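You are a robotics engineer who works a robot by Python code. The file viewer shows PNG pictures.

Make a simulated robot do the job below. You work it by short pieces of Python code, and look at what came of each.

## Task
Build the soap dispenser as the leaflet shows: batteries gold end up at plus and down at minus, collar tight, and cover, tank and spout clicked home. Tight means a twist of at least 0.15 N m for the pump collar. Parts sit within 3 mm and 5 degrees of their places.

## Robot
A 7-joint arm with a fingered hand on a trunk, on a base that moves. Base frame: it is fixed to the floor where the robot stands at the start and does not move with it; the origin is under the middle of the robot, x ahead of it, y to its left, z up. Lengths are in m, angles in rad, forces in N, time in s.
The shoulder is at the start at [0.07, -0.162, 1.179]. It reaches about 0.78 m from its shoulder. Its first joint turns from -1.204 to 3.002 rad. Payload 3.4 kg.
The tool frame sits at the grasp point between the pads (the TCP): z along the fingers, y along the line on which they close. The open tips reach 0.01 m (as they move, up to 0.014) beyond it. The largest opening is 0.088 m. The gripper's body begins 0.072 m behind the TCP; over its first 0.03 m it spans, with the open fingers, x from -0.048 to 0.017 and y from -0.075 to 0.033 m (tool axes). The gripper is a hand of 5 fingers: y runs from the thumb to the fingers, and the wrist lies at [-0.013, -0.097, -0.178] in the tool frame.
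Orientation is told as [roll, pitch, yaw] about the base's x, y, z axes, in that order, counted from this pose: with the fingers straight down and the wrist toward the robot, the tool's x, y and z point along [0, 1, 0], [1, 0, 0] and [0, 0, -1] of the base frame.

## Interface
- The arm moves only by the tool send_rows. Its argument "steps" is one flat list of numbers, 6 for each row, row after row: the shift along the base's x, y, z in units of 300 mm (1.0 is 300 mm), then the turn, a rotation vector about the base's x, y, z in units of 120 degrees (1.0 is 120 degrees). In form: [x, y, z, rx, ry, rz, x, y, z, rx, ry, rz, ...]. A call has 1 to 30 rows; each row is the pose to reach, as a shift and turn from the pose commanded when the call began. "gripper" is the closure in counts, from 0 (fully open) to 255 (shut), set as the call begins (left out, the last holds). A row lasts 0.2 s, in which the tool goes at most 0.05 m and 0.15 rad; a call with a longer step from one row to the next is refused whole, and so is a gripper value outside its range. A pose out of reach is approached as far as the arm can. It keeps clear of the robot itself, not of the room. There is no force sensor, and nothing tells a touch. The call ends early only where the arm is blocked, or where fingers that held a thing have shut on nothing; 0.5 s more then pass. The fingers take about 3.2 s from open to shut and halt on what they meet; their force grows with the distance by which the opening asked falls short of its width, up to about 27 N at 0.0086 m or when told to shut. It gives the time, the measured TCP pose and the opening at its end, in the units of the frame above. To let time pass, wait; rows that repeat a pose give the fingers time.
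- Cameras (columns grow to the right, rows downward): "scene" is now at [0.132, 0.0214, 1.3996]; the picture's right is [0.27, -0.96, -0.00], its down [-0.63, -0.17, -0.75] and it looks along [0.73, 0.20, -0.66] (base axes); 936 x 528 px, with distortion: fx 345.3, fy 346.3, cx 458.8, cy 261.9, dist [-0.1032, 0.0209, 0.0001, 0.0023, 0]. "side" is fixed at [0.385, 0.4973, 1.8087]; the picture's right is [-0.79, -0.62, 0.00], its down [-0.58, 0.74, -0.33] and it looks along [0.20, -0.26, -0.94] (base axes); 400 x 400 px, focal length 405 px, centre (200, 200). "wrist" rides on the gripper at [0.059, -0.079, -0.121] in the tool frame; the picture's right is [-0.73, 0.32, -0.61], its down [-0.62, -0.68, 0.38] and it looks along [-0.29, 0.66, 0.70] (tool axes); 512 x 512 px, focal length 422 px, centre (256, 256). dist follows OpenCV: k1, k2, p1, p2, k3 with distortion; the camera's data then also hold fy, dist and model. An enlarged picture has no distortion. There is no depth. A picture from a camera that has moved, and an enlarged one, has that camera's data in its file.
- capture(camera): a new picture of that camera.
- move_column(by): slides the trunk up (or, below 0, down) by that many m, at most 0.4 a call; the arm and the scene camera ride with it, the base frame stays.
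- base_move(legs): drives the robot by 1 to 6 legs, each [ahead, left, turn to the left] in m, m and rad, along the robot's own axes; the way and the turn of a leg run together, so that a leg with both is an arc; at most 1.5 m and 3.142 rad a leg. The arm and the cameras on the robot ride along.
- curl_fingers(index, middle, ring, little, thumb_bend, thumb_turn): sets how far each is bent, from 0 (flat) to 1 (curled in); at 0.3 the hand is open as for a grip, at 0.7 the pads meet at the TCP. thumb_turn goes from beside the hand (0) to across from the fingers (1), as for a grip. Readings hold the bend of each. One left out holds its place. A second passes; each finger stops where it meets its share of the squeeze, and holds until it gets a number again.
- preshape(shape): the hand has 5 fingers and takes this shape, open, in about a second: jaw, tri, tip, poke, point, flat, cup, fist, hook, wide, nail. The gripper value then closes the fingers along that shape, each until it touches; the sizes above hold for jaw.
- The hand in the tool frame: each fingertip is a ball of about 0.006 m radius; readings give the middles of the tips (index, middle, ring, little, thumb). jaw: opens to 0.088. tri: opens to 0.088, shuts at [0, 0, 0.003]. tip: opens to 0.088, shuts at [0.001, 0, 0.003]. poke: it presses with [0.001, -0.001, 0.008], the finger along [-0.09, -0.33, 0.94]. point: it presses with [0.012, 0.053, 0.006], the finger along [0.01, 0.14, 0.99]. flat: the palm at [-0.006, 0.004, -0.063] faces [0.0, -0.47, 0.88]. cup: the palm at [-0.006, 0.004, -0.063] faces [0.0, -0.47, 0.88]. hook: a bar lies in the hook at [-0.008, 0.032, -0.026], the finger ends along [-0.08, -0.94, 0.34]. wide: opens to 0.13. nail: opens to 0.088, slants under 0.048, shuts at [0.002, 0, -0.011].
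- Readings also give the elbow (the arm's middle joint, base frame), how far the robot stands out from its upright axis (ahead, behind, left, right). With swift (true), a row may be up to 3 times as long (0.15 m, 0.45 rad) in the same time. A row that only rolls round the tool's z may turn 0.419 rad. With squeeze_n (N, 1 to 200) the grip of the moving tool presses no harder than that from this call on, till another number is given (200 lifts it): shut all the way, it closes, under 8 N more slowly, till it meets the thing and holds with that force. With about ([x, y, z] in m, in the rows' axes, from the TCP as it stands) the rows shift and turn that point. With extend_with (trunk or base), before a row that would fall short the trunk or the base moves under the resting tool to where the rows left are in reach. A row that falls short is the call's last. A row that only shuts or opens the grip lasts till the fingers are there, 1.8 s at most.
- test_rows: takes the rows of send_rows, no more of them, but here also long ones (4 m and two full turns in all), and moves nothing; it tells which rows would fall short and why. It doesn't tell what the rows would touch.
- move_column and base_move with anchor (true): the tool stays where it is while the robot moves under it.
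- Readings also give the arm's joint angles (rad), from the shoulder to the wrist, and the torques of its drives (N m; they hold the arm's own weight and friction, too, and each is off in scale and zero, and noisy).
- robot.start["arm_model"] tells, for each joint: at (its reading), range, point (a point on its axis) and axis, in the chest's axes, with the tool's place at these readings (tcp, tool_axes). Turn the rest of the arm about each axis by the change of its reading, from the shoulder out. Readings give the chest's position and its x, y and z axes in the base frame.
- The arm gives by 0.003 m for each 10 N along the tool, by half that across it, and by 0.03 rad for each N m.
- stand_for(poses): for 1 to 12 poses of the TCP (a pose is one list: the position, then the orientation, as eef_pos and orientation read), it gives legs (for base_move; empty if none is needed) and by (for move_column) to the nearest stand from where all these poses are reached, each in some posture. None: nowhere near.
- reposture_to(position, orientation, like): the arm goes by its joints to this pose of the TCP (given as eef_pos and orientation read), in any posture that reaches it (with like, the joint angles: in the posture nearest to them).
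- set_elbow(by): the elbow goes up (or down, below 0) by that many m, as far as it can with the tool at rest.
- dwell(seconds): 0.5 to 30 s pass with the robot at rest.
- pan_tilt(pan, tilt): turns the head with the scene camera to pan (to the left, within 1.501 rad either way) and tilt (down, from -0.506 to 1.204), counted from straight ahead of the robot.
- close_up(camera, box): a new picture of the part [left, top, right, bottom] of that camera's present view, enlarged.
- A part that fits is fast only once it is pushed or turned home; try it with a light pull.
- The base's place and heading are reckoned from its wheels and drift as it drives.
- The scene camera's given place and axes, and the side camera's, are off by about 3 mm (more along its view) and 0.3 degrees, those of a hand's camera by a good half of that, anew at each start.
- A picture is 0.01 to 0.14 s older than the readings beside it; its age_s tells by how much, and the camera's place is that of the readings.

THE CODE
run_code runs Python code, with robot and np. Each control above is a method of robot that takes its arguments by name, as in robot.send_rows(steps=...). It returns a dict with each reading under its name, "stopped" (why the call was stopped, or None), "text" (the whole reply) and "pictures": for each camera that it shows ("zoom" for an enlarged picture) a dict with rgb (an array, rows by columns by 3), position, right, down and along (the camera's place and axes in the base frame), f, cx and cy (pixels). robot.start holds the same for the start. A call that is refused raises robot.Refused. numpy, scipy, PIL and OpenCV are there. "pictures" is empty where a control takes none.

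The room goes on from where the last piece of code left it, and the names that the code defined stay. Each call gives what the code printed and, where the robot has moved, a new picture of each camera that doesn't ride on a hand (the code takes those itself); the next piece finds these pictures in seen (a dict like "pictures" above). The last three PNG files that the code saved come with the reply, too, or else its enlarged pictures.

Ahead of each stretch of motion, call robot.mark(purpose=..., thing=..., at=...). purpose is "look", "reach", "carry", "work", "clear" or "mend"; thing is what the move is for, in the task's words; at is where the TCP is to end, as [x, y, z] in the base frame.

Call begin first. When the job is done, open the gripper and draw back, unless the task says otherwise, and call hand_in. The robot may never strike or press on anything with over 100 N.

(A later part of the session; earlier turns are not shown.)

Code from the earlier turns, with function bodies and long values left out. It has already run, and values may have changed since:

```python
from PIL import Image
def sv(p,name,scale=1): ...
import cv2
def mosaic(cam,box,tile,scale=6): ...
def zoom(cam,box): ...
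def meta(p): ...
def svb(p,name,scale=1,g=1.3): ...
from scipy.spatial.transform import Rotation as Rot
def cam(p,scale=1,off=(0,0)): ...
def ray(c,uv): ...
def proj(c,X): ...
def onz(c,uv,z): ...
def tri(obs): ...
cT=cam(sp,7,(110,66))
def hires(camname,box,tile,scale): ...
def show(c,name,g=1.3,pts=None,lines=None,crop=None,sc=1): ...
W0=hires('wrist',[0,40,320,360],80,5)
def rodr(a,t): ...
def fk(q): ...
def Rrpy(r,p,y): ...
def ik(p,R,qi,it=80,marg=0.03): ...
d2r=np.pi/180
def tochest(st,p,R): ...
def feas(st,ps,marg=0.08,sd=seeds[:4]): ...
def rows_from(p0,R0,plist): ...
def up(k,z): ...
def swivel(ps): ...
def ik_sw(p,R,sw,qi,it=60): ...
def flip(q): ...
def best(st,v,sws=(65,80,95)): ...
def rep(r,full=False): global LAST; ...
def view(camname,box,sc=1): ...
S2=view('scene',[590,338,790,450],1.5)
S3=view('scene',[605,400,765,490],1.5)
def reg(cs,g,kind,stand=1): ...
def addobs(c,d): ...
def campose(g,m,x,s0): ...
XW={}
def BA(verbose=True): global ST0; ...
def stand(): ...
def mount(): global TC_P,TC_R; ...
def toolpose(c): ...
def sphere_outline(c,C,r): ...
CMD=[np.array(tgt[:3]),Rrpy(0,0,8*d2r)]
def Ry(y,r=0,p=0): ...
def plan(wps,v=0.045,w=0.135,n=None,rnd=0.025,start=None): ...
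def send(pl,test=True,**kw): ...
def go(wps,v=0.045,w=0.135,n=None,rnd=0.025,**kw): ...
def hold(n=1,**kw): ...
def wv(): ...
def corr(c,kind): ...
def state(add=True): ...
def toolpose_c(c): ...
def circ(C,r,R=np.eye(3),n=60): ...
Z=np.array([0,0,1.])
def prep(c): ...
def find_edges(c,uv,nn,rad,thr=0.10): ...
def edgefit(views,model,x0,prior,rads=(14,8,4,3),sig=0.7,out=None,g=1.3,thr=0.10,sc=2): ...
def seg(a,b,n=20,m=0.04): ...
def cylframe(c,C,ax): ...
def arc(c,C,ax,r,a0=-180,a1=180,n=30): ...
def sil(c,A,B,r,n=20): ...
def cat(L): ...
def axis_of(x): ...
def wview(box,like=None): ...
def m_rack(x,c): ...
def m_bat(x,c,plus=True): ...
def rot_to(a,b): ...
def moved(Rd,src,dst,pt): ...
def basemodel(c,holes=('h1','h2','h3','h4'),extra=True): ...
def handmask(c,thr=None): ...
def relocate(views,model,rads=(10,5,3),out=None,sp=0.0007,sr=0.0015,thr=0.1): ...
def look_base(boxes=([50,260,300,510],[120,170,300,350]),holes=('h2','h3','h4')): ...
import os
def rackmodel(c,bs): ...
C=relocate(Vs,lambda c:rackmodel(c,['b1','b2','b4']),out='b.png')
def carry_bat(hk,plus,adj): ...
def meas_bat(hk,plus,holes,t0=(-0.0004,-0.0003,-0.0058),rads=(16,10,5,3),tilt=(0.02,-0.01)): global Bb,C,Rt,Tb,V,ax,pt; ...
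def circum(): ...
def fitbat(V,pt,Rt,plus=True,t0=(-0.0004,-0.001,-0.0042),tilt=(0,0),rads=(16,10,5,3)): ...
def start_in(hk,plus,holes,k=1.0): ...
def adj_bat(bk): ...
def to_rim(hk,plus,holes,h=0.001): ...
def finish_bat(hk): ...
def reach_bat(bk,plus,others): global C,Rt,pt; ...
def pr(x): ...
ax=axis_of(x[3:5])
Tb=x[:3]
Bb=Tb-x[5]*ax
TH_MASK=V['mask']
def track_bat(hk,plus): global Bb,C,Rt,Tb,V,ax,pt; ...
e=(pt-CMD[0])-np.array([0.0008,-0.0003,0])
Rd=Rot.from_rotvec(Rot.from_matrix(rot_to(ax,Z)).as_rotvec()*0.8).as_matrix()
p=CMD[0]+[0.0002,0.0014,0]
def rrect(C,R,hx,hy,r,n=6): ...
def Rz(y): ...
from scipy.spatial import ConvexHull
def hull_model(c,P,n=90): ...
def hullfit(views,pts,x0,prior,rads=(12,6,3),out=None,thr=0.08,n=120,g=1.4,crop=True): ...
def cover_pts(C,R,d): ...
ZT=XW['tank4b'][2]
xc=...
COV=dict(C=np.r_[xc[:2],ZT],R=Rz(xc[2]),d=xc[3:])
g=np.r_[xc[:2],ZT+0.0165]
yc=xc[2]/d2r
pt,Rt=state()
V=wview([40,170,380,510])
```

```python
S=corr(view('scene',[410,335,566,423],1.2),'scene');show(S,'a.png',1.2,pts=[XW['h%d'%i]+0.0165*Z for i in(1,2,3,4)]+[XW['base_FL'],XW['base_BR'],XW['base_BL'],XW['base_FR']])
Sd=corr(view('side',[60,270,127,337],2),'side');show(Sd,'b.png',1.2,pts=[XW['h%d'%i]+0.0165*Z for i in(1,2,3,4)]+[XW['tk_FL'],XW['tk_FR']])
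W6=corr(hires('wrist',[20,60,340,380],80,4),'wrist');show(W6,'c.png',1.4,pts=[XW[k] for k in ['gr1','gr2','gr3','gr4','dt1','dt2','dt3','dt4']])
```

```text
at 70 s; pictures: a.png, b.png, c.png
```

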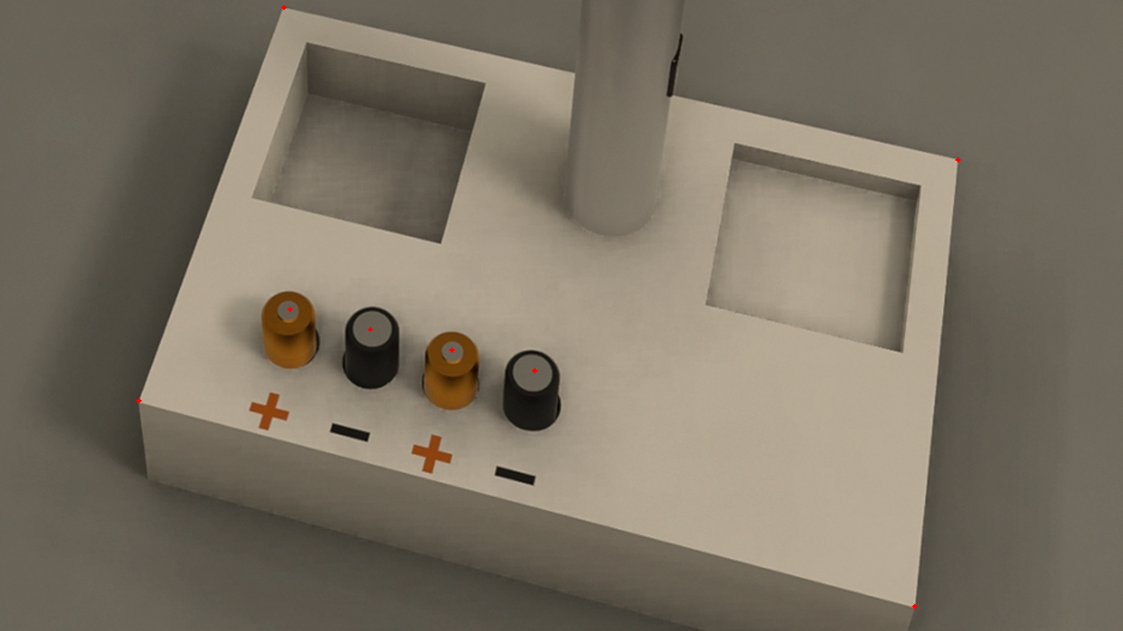

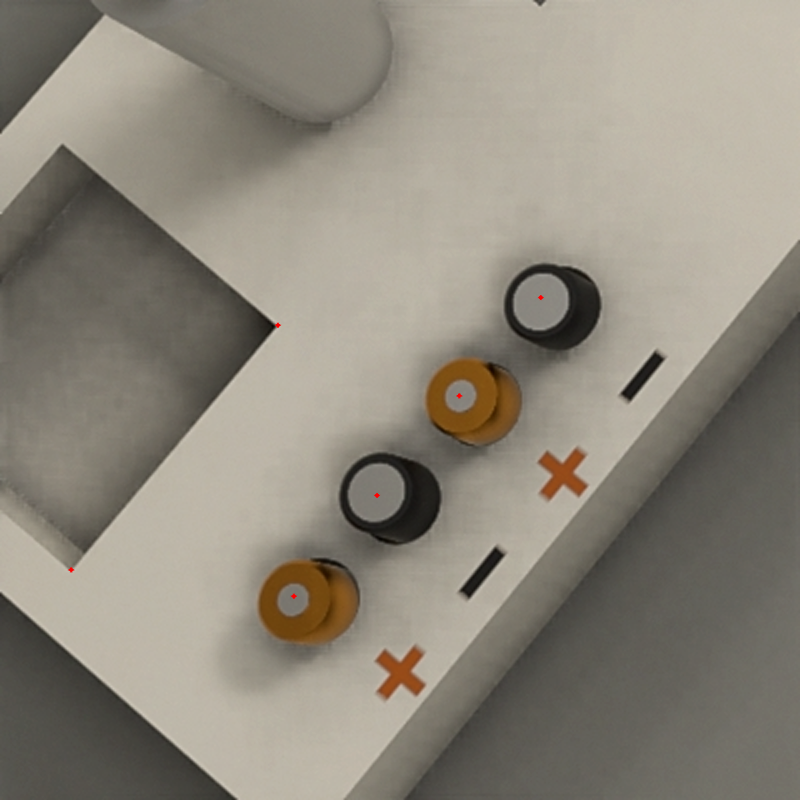

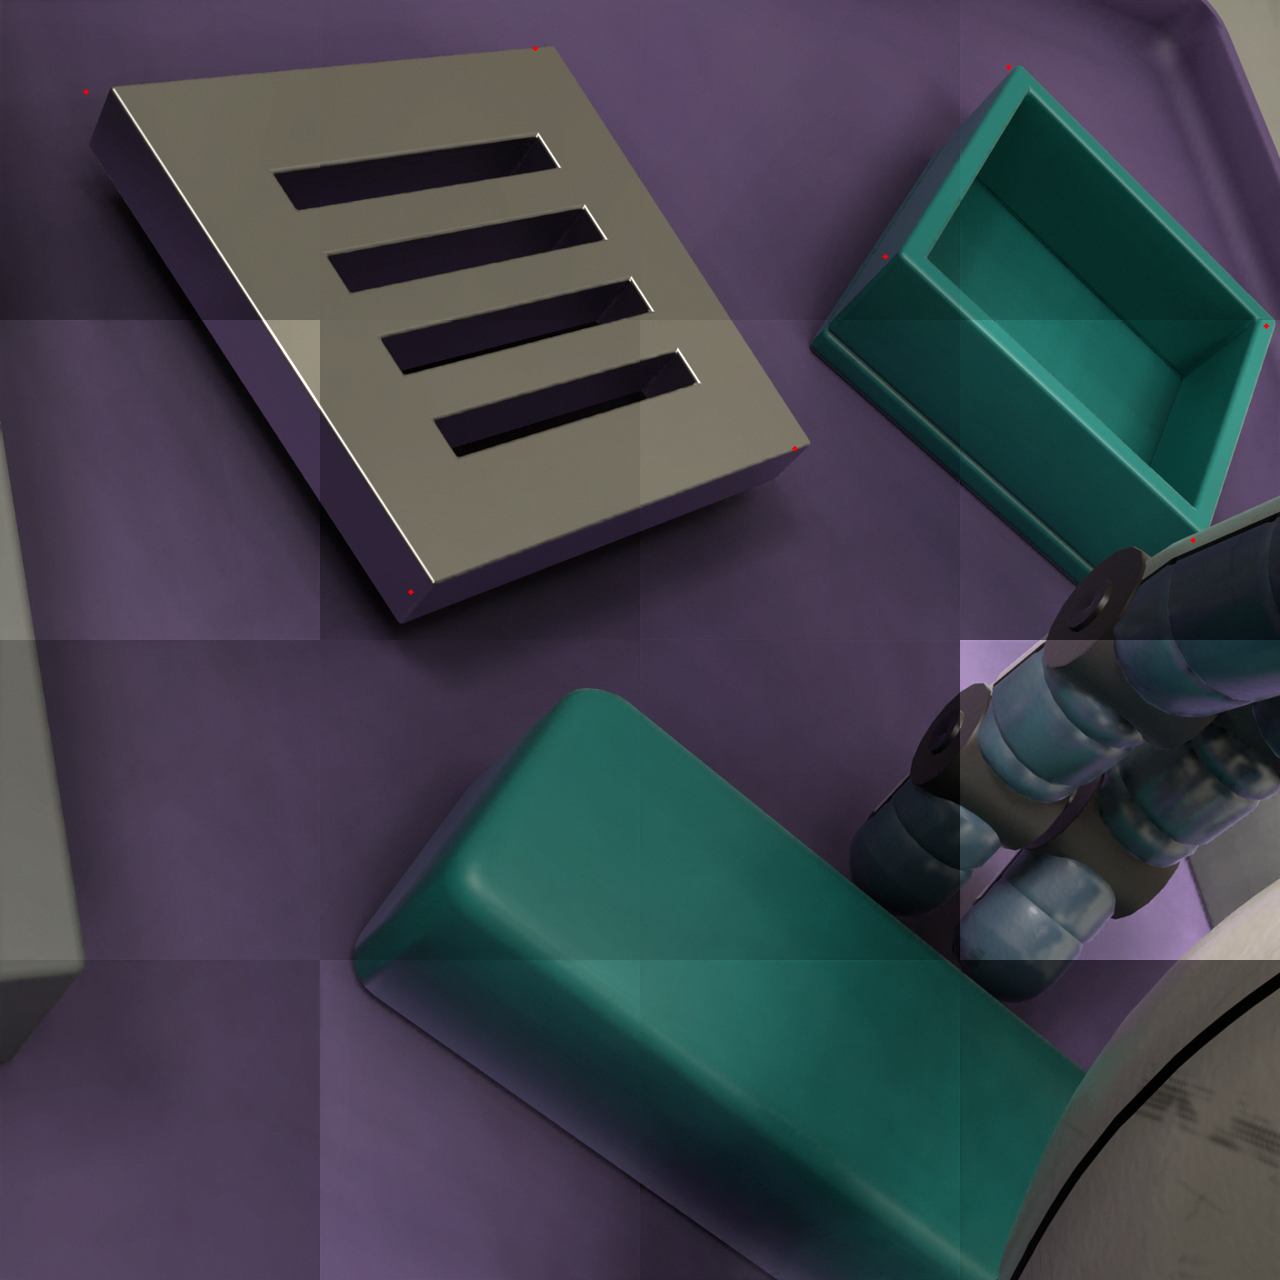

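```python
reg([W6],'w6','wrist')
addobs(W6,{'gr4':(112,87),'gr1':(554,46),'gr2':(811,443),'gr3':(435,583),'dt4':(1018,64),'dt1':(1277,320),'dt3':(902,255),'dt2':(1205,535)})
def pseudo(c,g,keys):
    v={k:c[k] for k in('P0','R0','f','cx','cy')};v['P']=c['P'].copy();v['R']=c['R'].copy();reg([v],g,'wrist');addobs(v,{k:tuple(proj(c,XW[k])) for k in keys})
pseudo(C,'w7',['h1','h2','h3','h4','tk_FL','tk_FR','tk_BL','tk_BR','base_BL','base_FL'])
old=dict(XW);BA();print(mount());print('shift',(XW['h1']-old['h1'])*1e3,(XW['gr1']-old['gr1'])*1e3)
ZT=XW['tank4b'][2]
V6=wview([60,190,340,470],W6);V6['mask']=np.zeros((512,512),bool);V6['mask'][:,330:]=True;V6['mask'][340:,200:]=True;V6['mask'][100:230,300:]=True
xc=hullfit([cT,W0,S3,V6],lambda x:cover_pts(np.r_[x[:2],x[8]],Rz(x[2]),x[3:8]),np.r_[xc[:8],ZT],lambda x:np.r_[(x[6:8]-[0.004,0.002])/0.001,(x[8]-ZT)/0.0005],rads=(12,6,3),out='c.png')
COV=dict(C=np.r_[xc[:2],xc[8]],R=Rz(xc[2]),d=xc[3:8]);print(ZT)
pt,Rt=toolpose_c(W6);print(pt,(pt-CMD[0])*1e3,'cover bottom centre in tool',Rt.T@(COV['C']-pt))
```

```text
rms mm 0.3045535834801822 worst [('rackFRb', 'side', 1.57), ('tank4b', 'side', 1.17), ('stand_FR', 'side', 0.98), ('rackFR', 's0', 0.97), ('tank3b', 'side', 0.9)]
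scene [-4.36  2.04  2.1   5.06 -2.4  -1.12] +- [1.07 1.45 1.69 1.14 1.14 1.03]
wrist [-0.07 -2.    1.42 -1.62 -2.63  0.76] +- [1.21 1.02 1.51 1.26 1.35 1.3 ]
side [ 2.06  0.28  0.71  1.64 -2.2  -0.02] +- [1.68 1.53 2.07 1.39 1.49 1.49]
st0 [-0.0084 -0.0103 -0.004 ]
   side [ 0.  0.  0.  0. -0. -0.]
   s0 [ 0.    0.08  0.2  -0.07  0.12  0.03]
   w0 [ 0.51 -0.18 -0.71  0.42 -1.08  0.04]
   s1 [-0.21 -0.11 -0.27  0.24  0.05  0.12]
   w1 [-0.3   0.31 -0.12 -0.79 -1.09 -0.5 ]
   w2 [-0.07  0.07  0.69  0.3   1.25  0.09]
   s2 [ 0.13  0.06  0.08 -0.1  -0.21 -0.17]
   w3 [-0.21 -0.74 -0.16  0.23 -0.75  0.48]
   w5 [ 0.    0.09  0.04 -0.48  0.   -0.04]
   w6 [-0.48  0.21 -0.11 -0.41 -0.55  0.62]
   w7 [ 0.55  0.02  0.46  0.    1.05 -0.34]
pt sd [1.0971 1.0329 1.8678]
(array([ 0.0585, -0.0791, -0.1202]), array([0.0008, 0.0008, 0.0008]))
shift [-0.1262  2.017  -0.4166] [ 0.2867  2.1241 -0.3848]
edges 370 med px 0.98 inl 0.52 x*1e3 [648.89 121.08 928.76  11.31  43.91  22.61   0.64  -2.41 852.64] sd [0.06 0.04 1.04 0.05 0.08 0.61 0.26 0.51 0.24]
edges 304 med px 0.32 inl 0.72 x*1e3 [648.78 121.05 929.28  10.72  43.38  22.65   0.89  -2.32 852.22] sd [0.08 0.05 1.25 0.11 0.12 0.28 0.37 0.21 0.2 ]
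edges 295 med px 0.22 inl 0.85 x*1e3 [648.8  121.03 928.74  10.61  43.27  22.62   1.45  -2.44 852.16] sd [0.07 0.04 1.12 0.09 0.11 0.26 0.35 0.18 0.18]
0.8524635187765535
[0.649  0.1198 0.869 ] [-1.8516 -0.4067 -1.399 ] cover bottom centre in tool [0.0009 0.0009 0.0168]
at 70 s; pictures: c.png
```

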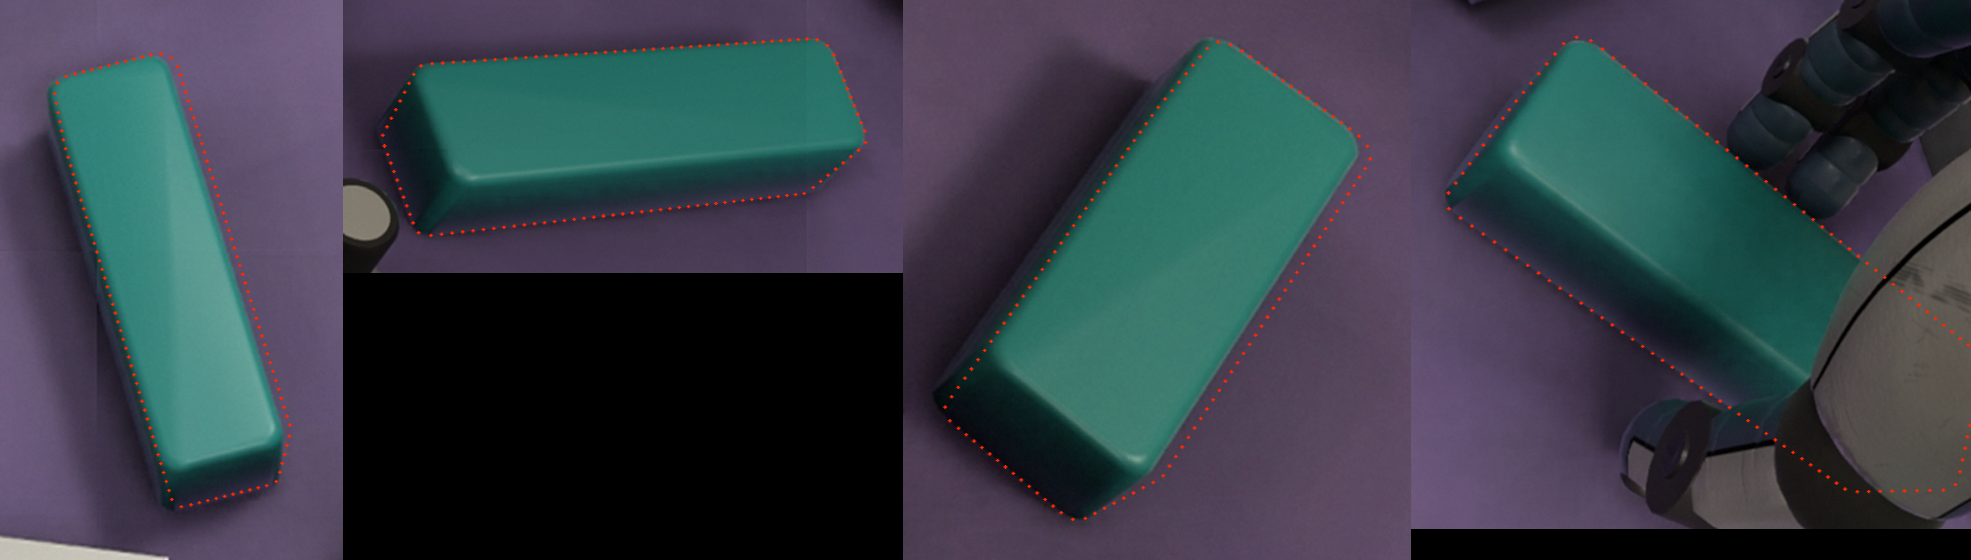

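```python
xc=hullfit([cT,W0,S3,V6],lambda x:cover_pts(np.r_[x[:2],x[8]],Rz(x[2]),x[3:8]),[0.6503,0.1213,0.929,0.013,0.046,0.022,0.0045,0.002,ZT],lambda x:np.r_[(x[6:8]-[0.0045,0.002])/0.0004,(x[8]-ZT)/0.0005],rads=(6,4,3),out='c.png')
COV=dict(C=np.r_[xc[:2],xc[8]],R=Rz(xc[2]),d=xc[3:8])
print('cover bottom centre in tool',Rt.T@(COV['C']-pt))
tips=[pt+Rt@np.array(f) for f in LAST['fingertips']]
show(V6,'a.png',1.6,lines=[sphere_outline(V6,tips[i],0.006) for i in (0,1,4)],sc=2)
```

```text
edges 408 med px 0.34 inl 0.89 x*1e3 [650.25 121.42 929.26  13.01  45.96  22.51   4.38   2.2  852.19] sd [0.05 0.04 0.8  0.03 0.07 0.41 0.18 0.33 0.17]
edges 401 med px 0.33 inl 0.94 x*1e3 [650.23 121.43 929.02  13.02  46.01  22.45   4.4    2.19 852.23] sd [0.05 0.04 0.83 0.03 0.08 0.42 0.18 0.33 0.17]
edges 401 med px 0.22 inl 0.98 x*1e3 [650.22 121.44 928.96  13.02  46.01  22.45   4.39   2.2  852.24] sd [0.05 0.04 0.81 0.03 0.07 0.42 0.18 0.33 0.17]
cover bottom centre in tool [0.     0.0021 0.0167]
at 70 s; pictures: c.png, a.png
```

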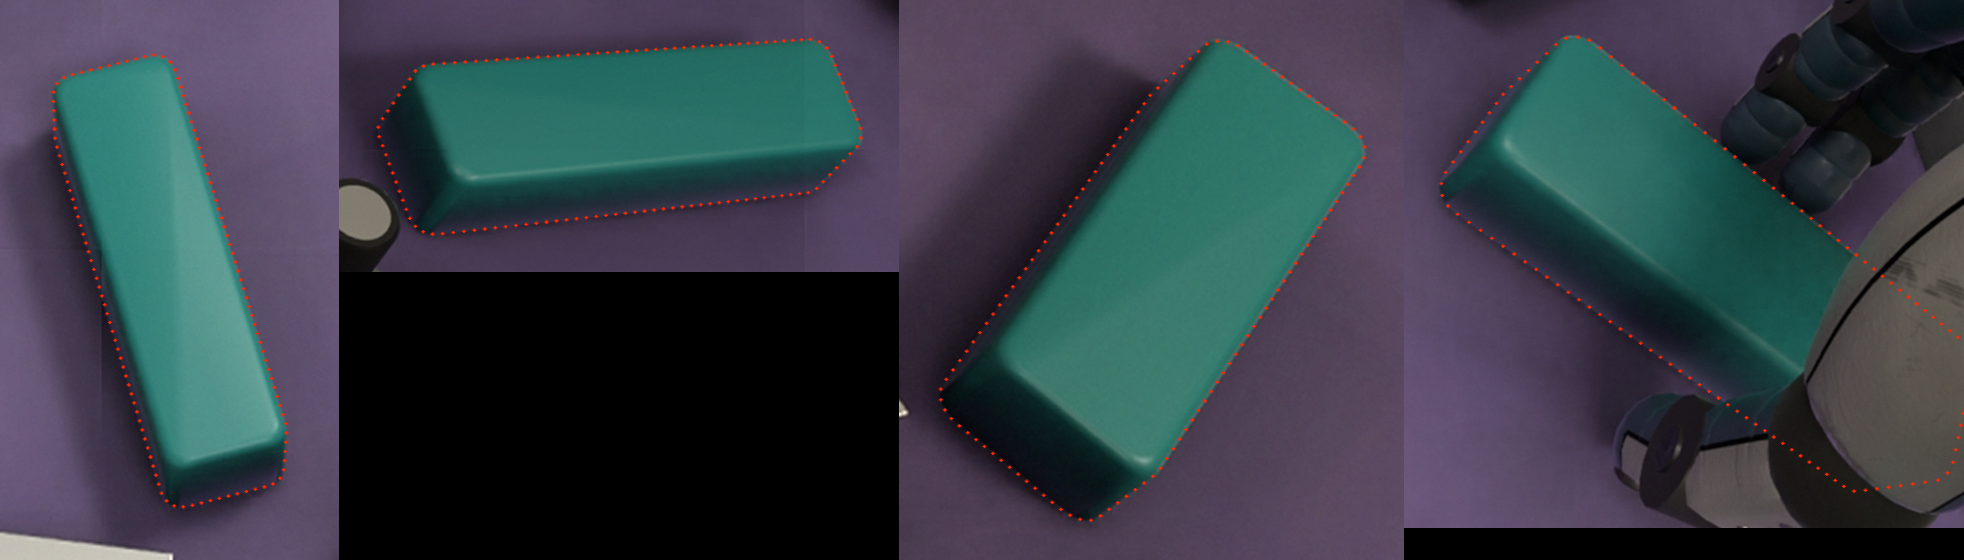

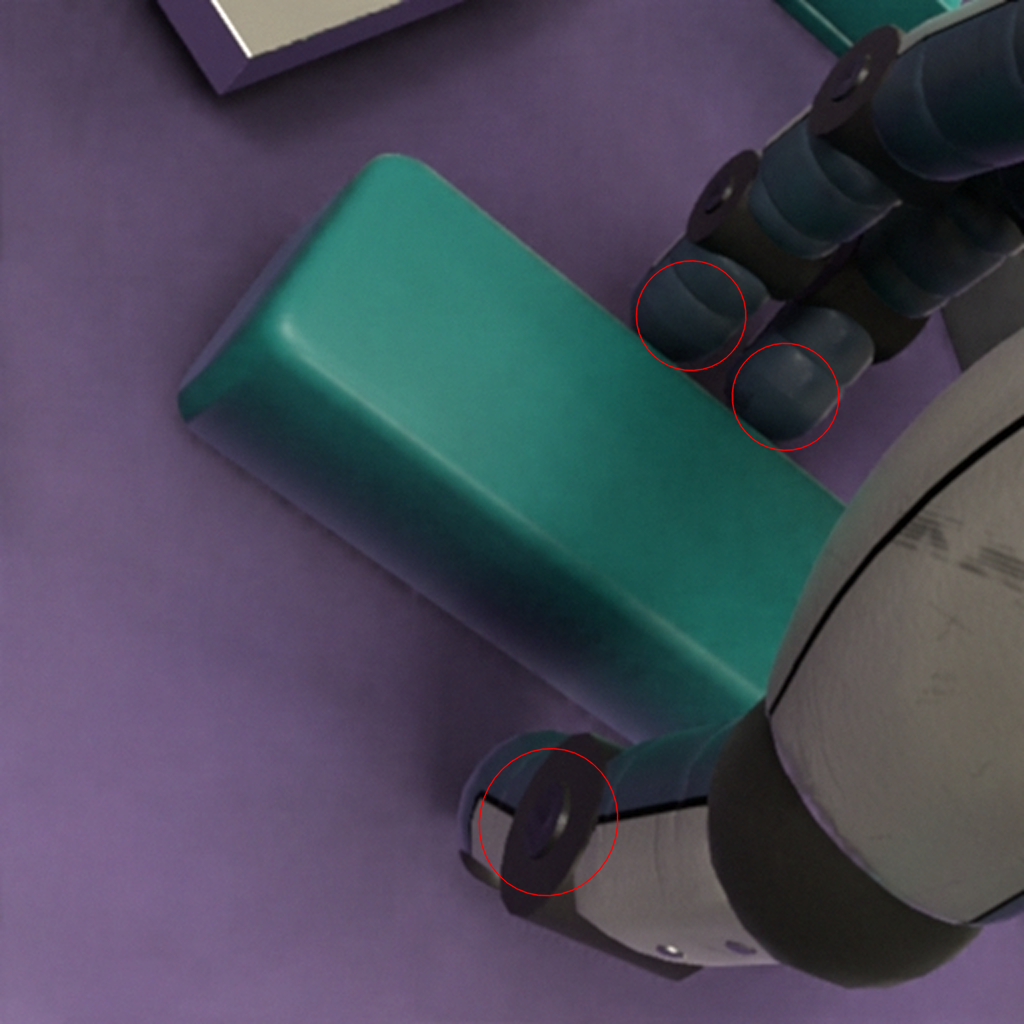

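```python
d=XW['base_FL']-XW['base_FR']+XW['base_BL']-XW['base_BR'];YB=np.arctan2(-d[0],d[1]);print('base yaw',YB/d2r)
HC=np.mean([XW['h%d'%i] for i in(1,2,3,4)],0);print(HC)
send([(CMD[0]+Rt@np.array([0,0.0012,0.0003]),CMD[1])]*7,gripper=255,squeeze_n=25)
state()
assert 0.018<LAST['gripper_width']<0.03
robot.mark(purpose='carry',thing='battery cover over the batteries',at=[float(HC[0]),float(HC[1]),0.908])
go([(CMD[0]+[-0.005,0,0.07],CMD[1]),((HC[0]-0.004,HC[1]-0.04,0.95),Ry(YB/d2r)),((HC[0]-0.001,HC[1],0.931),Ry(YB/d2r))],rnd=0.02)
state()
C=look_base(boxes=([20,250,280,510],[60,90,300,330]),holes=());pt,Rt=toolpose_c(C);print('tool',pt,'err',(pt-CMD[0])*1e3)
V=wview([60,190,340,470],C);show(V,'a.png',1.4,sc=2)
```

```text
base yaw 0.2889931893564337
[0.6025 0.5663 0.891 ]
t 71.5 pos [0.651, 0.1212, 0.869] rpy(deg) [-0.06 -0.06 53.11] w 0.0161 stop None
   q [1.206, 1.091, -1.813, 1.187, 2.414, -0.668, -1.377] tau [8.47, 4.06, 4.33, -0.57, 0.27, 0.1, 0.02] chest [0.1573, 0.4627, 1.2569]
{"joints allow a turn about the tool's z of": [0.349, -0.698]}
tool [0.6502 0.1202 0.8687] err mm [-1.41 -0.92 -1.39] rot err mrad [ 0.8 -0.4 -2.4]
tips [[0.0095, 0.0133, 0.0031], [-0.0102, 0.0138, 0.003], [-0.021, -0.0059, -0.0518], [-0.0298, -0.0057, -0.0582], [-0.0009, -0.0191, 0.0021]] [0.63, 0.63, 0.99, 1.0, 0.6, 1.0]
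Traceback (most recent call last):
  File "code47", line 6, in <module>
    assert 0.018<LAST['gripper_width']<0.03
           ^^^^^^^^^^^^^^^^^^^^^^^^^^^^^^^^
AssertionError
at 72 s; pictures: scene, side
```

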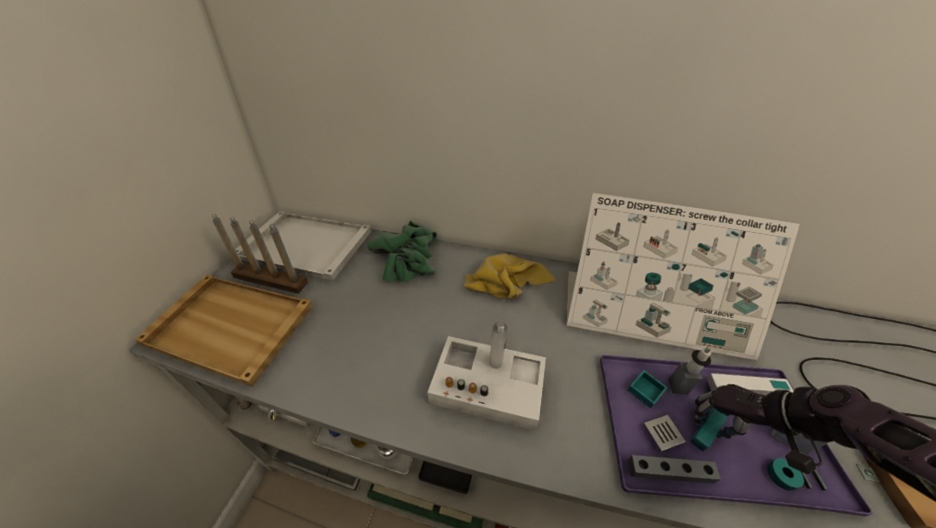

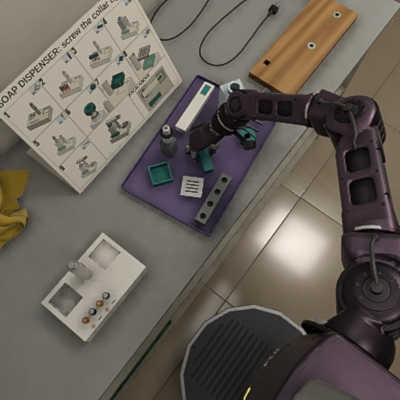

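```python
V=wview([60,190,340,470]);show(V,'a.png',1.4,sc=2,lines=[rrect(COV['C']+0.021*Z,COV['R'],0.0128,0.046,0.0045),rrect(COV['C'],COV['R'],0.0128,0.046,0.0045)])
S=corr(view('scene',[650,375,806,463],1.5),'scene');show(S,'b.png',1.5,lines=[rrect(COV['C']+0.021*Z,COV['R'],0.0128,0.046,0.0045)])
```

```text
at 72 s; pictures: a.png, b.png
```

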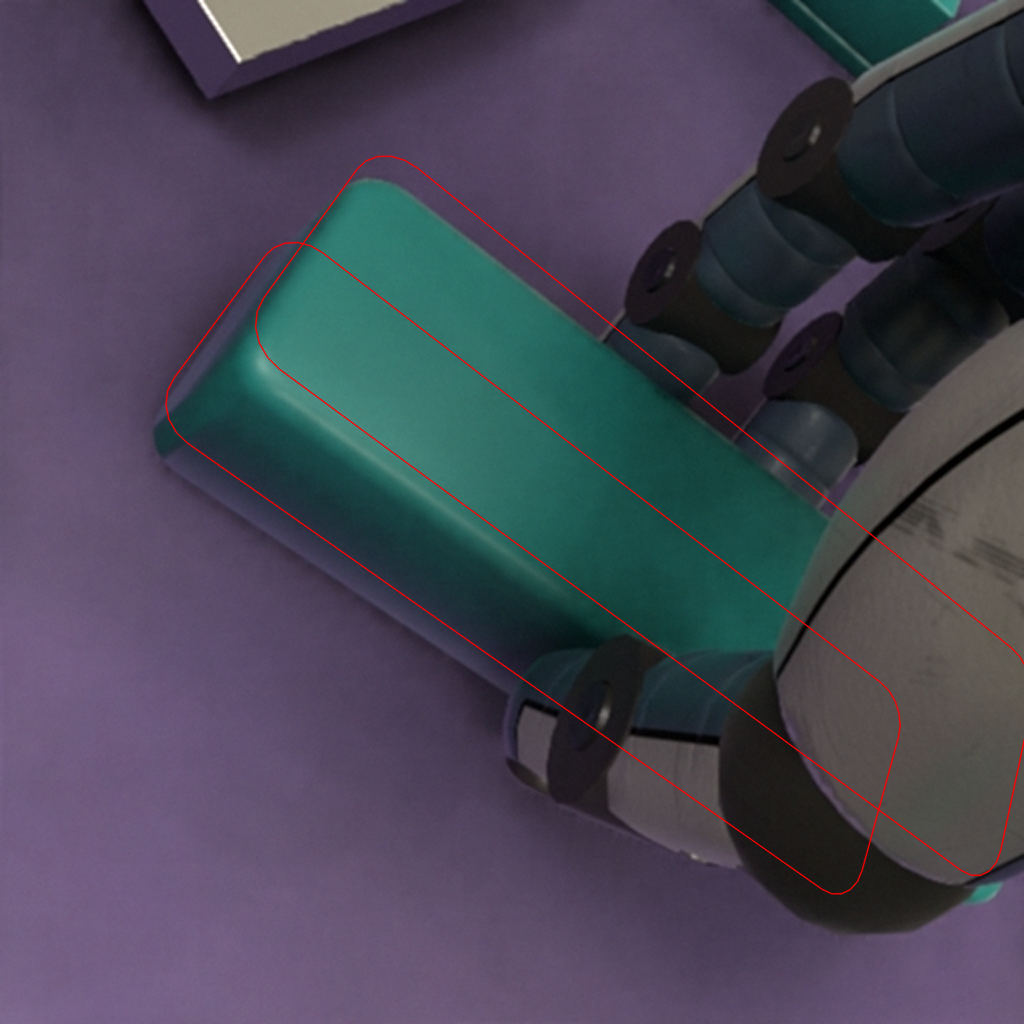

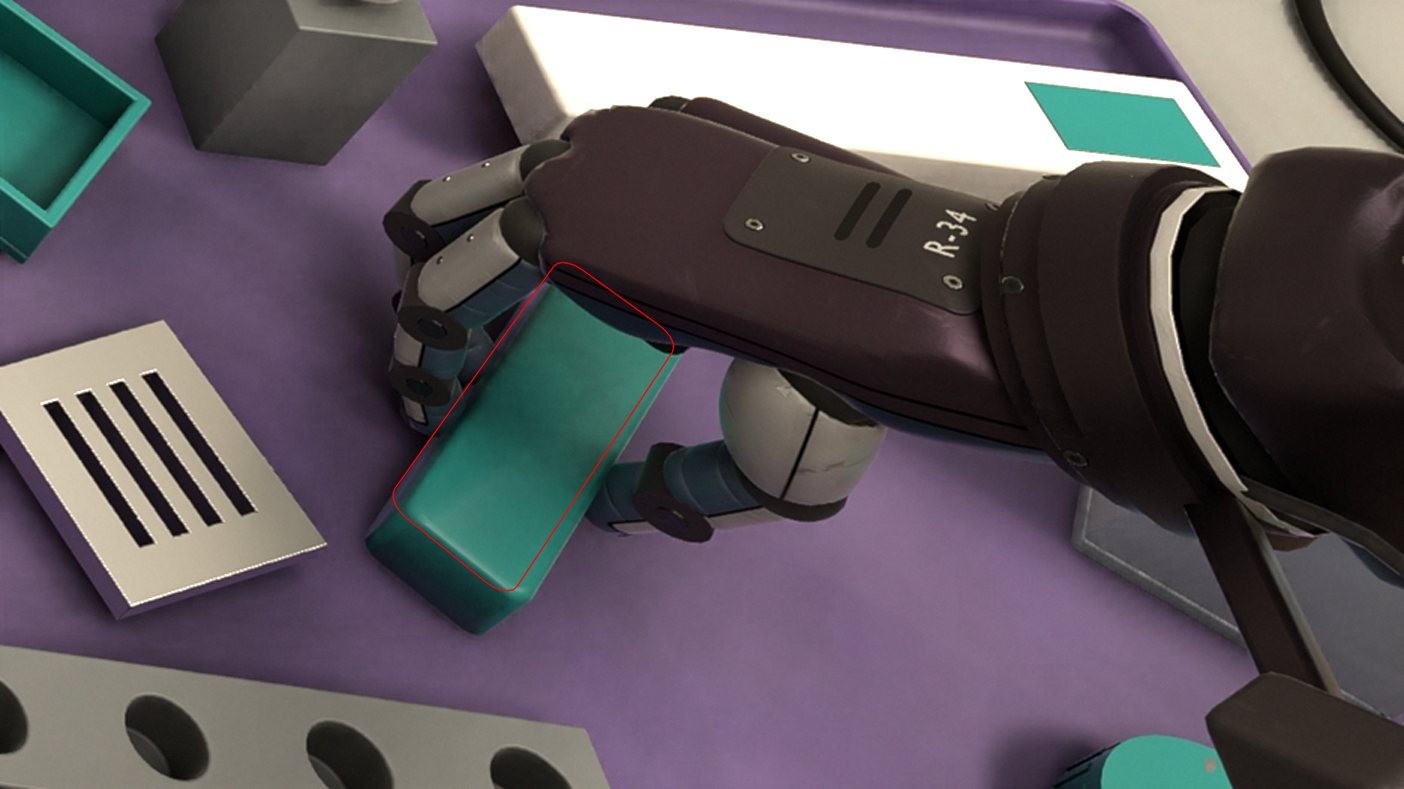

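```python
robot.mark(purpose='carry',thing='battery cover over the batteries',at=[float(HC[0]),float(HC[1]),0.908])
go([(CMD[0]+[-0.005,0,0.07],CMD[1]),((HC[0]-0.004,HC[1]-0.04,0.955),Ry(YB/d2r)),((HC[0]+0.001,HC[1],0.933),Ry(YB/d2r))],rnd=0.02)
state()
V=wview([0,100,400,500]);show(V,'a.png',1.4,sc=2,pts=[XW[k] for k in ['tk_FL','tk_BL','base_FL','base_BL']])
```

```text
t 75.1 pos [0.6026, 0.566, 0.9324] rpy(deg) [0.11 0.29 0.11] w 0.0168 stop None
   q [1.532, 0.028, -2.063, 1.796, 0.77, -1.335, 2.047] tau [10.38, 0.38, 5.1, -0.32, -0.32, -0.23, 0.09] chest [0.1576, 0.4661, 1.2584]
{"joints allow a turn about the tool's z of": [1.047, -1.396]}
tool [0.6039 0.5652 0.9322] err mm [ 0.37 -1.13 -0.85] rot err mrad [ 2.3  3.9 -2.4]
tips [[0.0057, 0.0134, 0.0034], [-0.0102, 0.0138, 0.003], [-0.0212, -0.004, -0.0546], [-0.0316, -0.0037, -0.059], [-0.0031, -0.0182, 0.0016]] [0.63, 0.63, 1.0, 1.0, 0.6, 1.0]
at 75 s; pictures: scene, side, a.png
```

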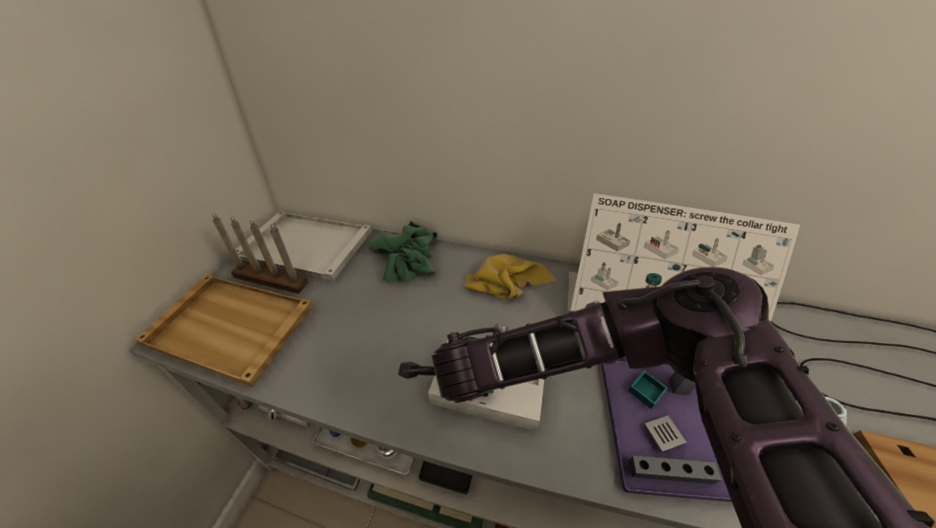

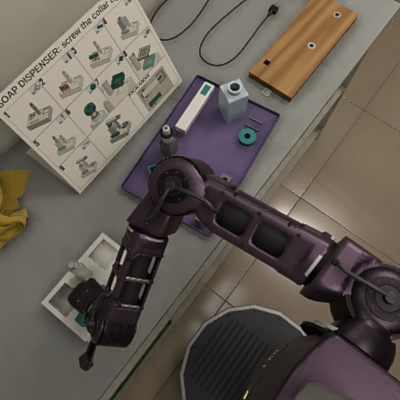

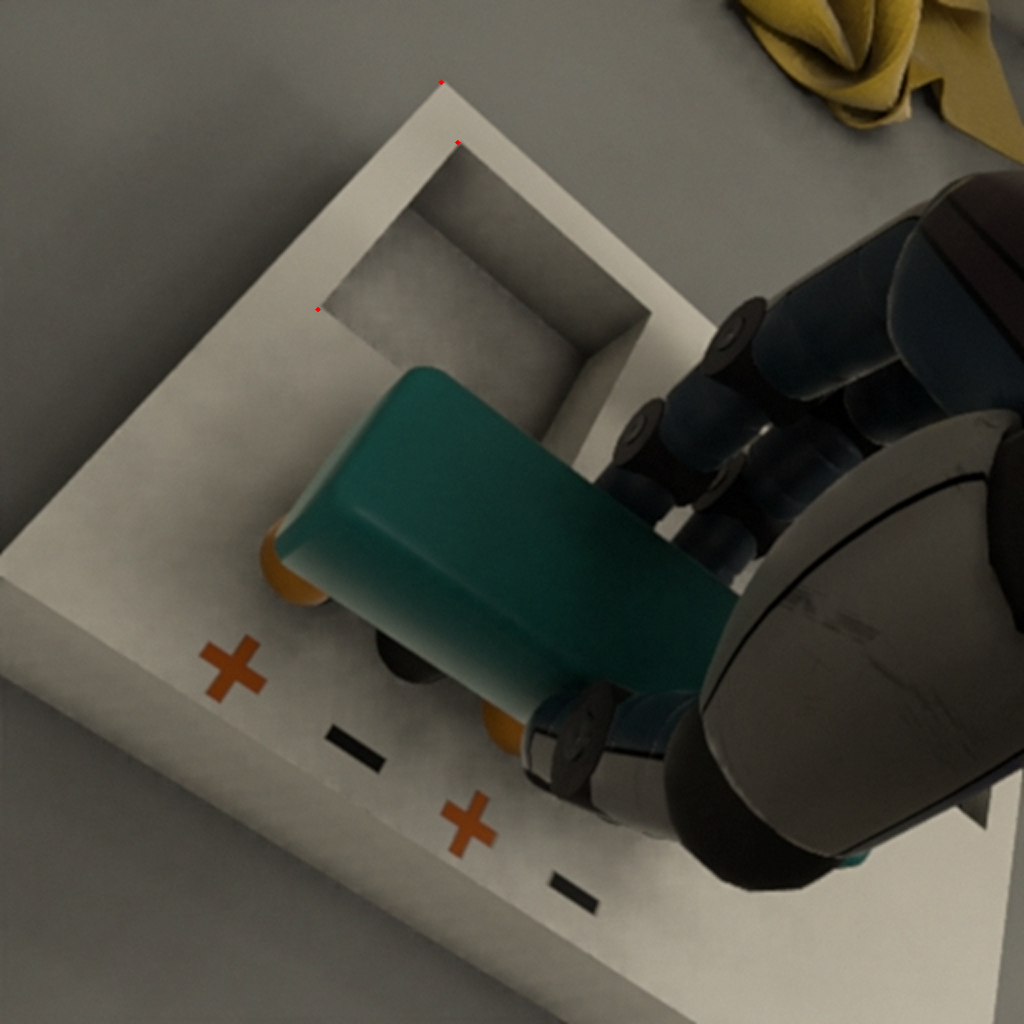

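```python
def pmask(c,polys):
    s=c['f']/421.7;m=np.zeros(c['img'].shape[:2],np.uint8)
    for poly in polys: cv2.fillPoly(m,[((np.array(poly,float)-256)*s+[c['cx'],c['cy']]).astype(np.int32)],1)
    return m>0
def topx(c,pts,sc=2): return (np.array(pts,float)/sc-[c['cx'],c['cy']])*421.7/c['f']+256
def hmask(c,P,dil=6):
    m=np.zeros(c['img'].shape[:2],np.uint8);uv=proj(c,P);cv2.fillConvexPoly(m,uv[ConvexHull(uv).vertices].astype(np.int32),1)
    return cv2.dilate(m,np.ones((2*dil+1,2*dil+1),np.uint8))>0
thumb=topx(V,[(735,585),(697,683),(600,672),(517,712),(515,790),(680,852),(750,897),(828,868),(842,852),(1024,772),(1024,400)])
fing=topx(V,[(1024,160),(925,190),(695,305),(612,420),(580,490),(735,600),(1024,600)])
def pose6(x,C0,R0): return C0+x[:3],Rot.from_rotvec(x[3:6]).as_matrix()@R0
def look2(polys,held,boxes=([0,240,270,510],[80,100,320,340],[270,340,440,510]),model=None,extra=[]):
    global C,pt,Rt
    Vs=[wview(b) for b in boxes];p_,R_=toolpose_c(Vs[0])
    for v in Vs:
        v['mask']=pmask(v,polys)
        if held is not None: v['mask']|=hmask(v,p_+held@R_.T,8)
        for P in extra: v['mask']|=hmask(v,P,4)
    C=relocate(Vs,model or (lambda c:basemodel(c,())),out='b.png');pt,Rt=toolpose_c(C);print('tool',pt,'err',(pt-CMD[0])*1e3)
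# cover in the tool frame: bottom centre, axes (x across, y along, z up)
RO=np.array([[0,1,0],[1,0,0],[0,0,-1.]]).T
INH=[np.array([-0.001,-0.003,0.0167]),RO.copy()]
def meas_cover(side=True,rads=(12,6,3),sp=0.002,sr=0.05):
    global Co,Ro,V
    look2([thumb,fing],cover_pts(INH[0],INH[1],COV['d']))
    V=wview([95,195,355,455],C);V['mask']=pmask(V,[thumb]);vs=[V]
    C0=pt+Rt@INH[0];R0=Rt@INH[1]
    if side:
        Sd=corr(view('side',[55,280,122,347]),'side');im=Sd['img'].astype(int);teal=(im[:,:,1]-im[:,:,0]>15)
        dark=(im.sum(2)<200)&~cv2.dilate(teal.astype(np.uint8),np.ones((7,7),np.uint8)).astype(bool)
        Sd['mask']=~(cv2.dilate(teal.astype(np.uint8),np.ones((15,15),np.uint8))>0)|(cv2.dilate(dark.astype(np.uint8),np.ones((13,13),np.uint8))>0);vs.append(Sd)
    x=hullfit(vs,lambda x:cover_pts(*pose6(x,C0,R0),COV['d']),np.zeros(6),lambda x:np.r_[x[:3]/sp,x[3:]/sr],rads=rads,out='a.png',n=260)
    Co,Ro=pose6(x,C0,R0);INH[0]=Rt.T@(Co-pt);INH[1]=Rt.T@Ro
    print('in tool',INH[0],'rot vs target deg',Rot.from_matrix(Ro@Rz(YB).T).as_rotvec()/d2r,'offset',Co-HC)
meas_cover()
```

```text
edges 168 med px 0.1 inl 0.98 x*1e3 [-0.67 -0.56 -0.21 -0.77 -0.41  4.97] sd [0.17 0.2  0.23 0.83 1.08 0.75]
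tool [0.6036 0.5649 0.932 ] err [ 0.0457 -1.4044 -0.9773]
edges 193 med px 0.34 inl 0.8 x*1e3 [  1.3   -0.98   1.52 -22.48 -31.32  16.05] sd [0.1  0.07 0.14 4.8  7.78 2.75]
edges 189 med px 0.37 inl 0.87 x*1e3 [  1.44  -0.93   1.5  -21.14 -25.95  22.05] sd [0.1  0.07 0.13 4.74 8.28 2.67]
edges 195 med px 0.26 inl 0.91 x*1e3 [  1.47  -0.92   1.49 -20.79 -26.73  22.51] sd [0.1  0.06 0.13 4.84 8.53 2.73]
in tool [-0.0019 -0.0015  0.0152] rot vs target deg [-1.1067 -1.3272  1.4347] offset [-0.0005 -0.0033  0.0258]
at 75 s; pictures: b.png, a.png
```

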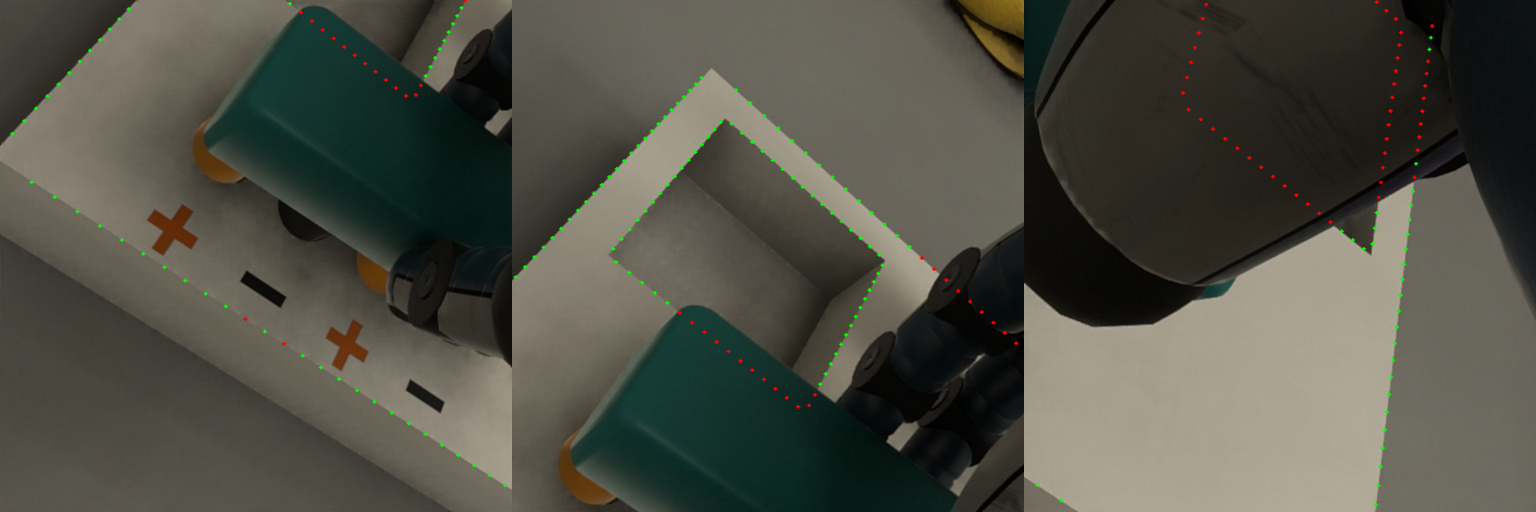

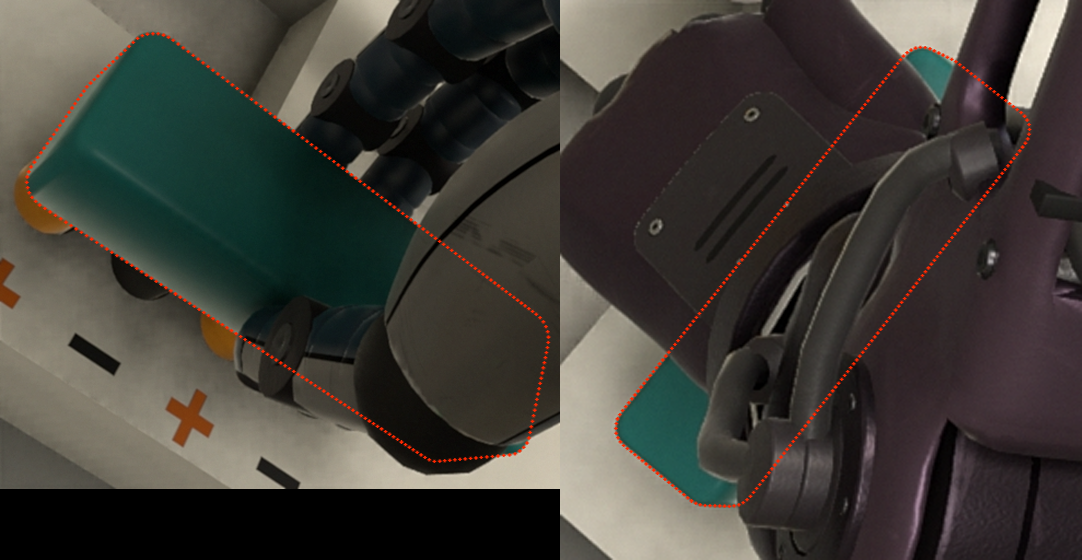

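```python
go([moved(Rz(YB)@Ro.T,Co,HC+[0,0,0.0195],pt)],n=3);state()
meas_cover(rads=(6,3),sp=0.001,sr=0.02);os.remove('b.png')
```

```text
t 76.0 pos [0.6041, 0.5701, 0.9267] rpy(deg) [ 1.09  1.43 -1.09] w 0.0168 stop None
   q [1.511, 0.026, -2.053, 1.765, 0.778, -1.321, 2.047] tau [10.36, -0.07, 5.03, 0.03, -0.36, -0.12, 0.06] chest [0.1577, 0.4663, 1.2584]
{"joints allow a turn about the tool's z of": [1.047, -1.396]}
tool [0.6051 0.569  0.9266] err mm [ 0.65 -0.29 -0.1 ] rot err mrad [ 0.1 -0.   1.1]
tips [[0.0057, 0.0134, 0.0034], [-0.0102, 0.0138, 0.003], [-0.0212, -0.004, -0.0546], [-0.0316, -0.0037, -0.059], [-0.0031, -0.0182, 0.0016]] [0.63, 0.63, 1.0, 1.0, 0.6, 1.0]
edges 153 med px 0.1 inl 0.99 x*1e3 [ 0.05 -0.59  0.31 -0.11 -0.88  0.93] sd [0.17 0.18 0.24 0.83 1.08 0.65]
tool [0.6053 0.5684 0.927 ] err [ 0.8611 -0.8239  0.275 ]
edges 189 med px 0.3 inl 0.92 x*1e3 [-0.04 -0.04  0.08 -2.59  1.11  1.65] sd [0.1  0.06 0.13 4.54 7.79 2.56]
edges 190 med px 0.19 inl 0.95 x*1e3 [-0.01 -0.03  0.09 -2.23 -1.03  2.11] sd [0.1  0.06 0.14 4.66 7.87 2.62]
in tool [-0.002  -0.0016  0.0151] rot vs target deg [-0.2255 -0.3073  0.0886] offset [0.0009 0.0005 0.0208]
at 76 s; pictures: scene, side, a.png
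```

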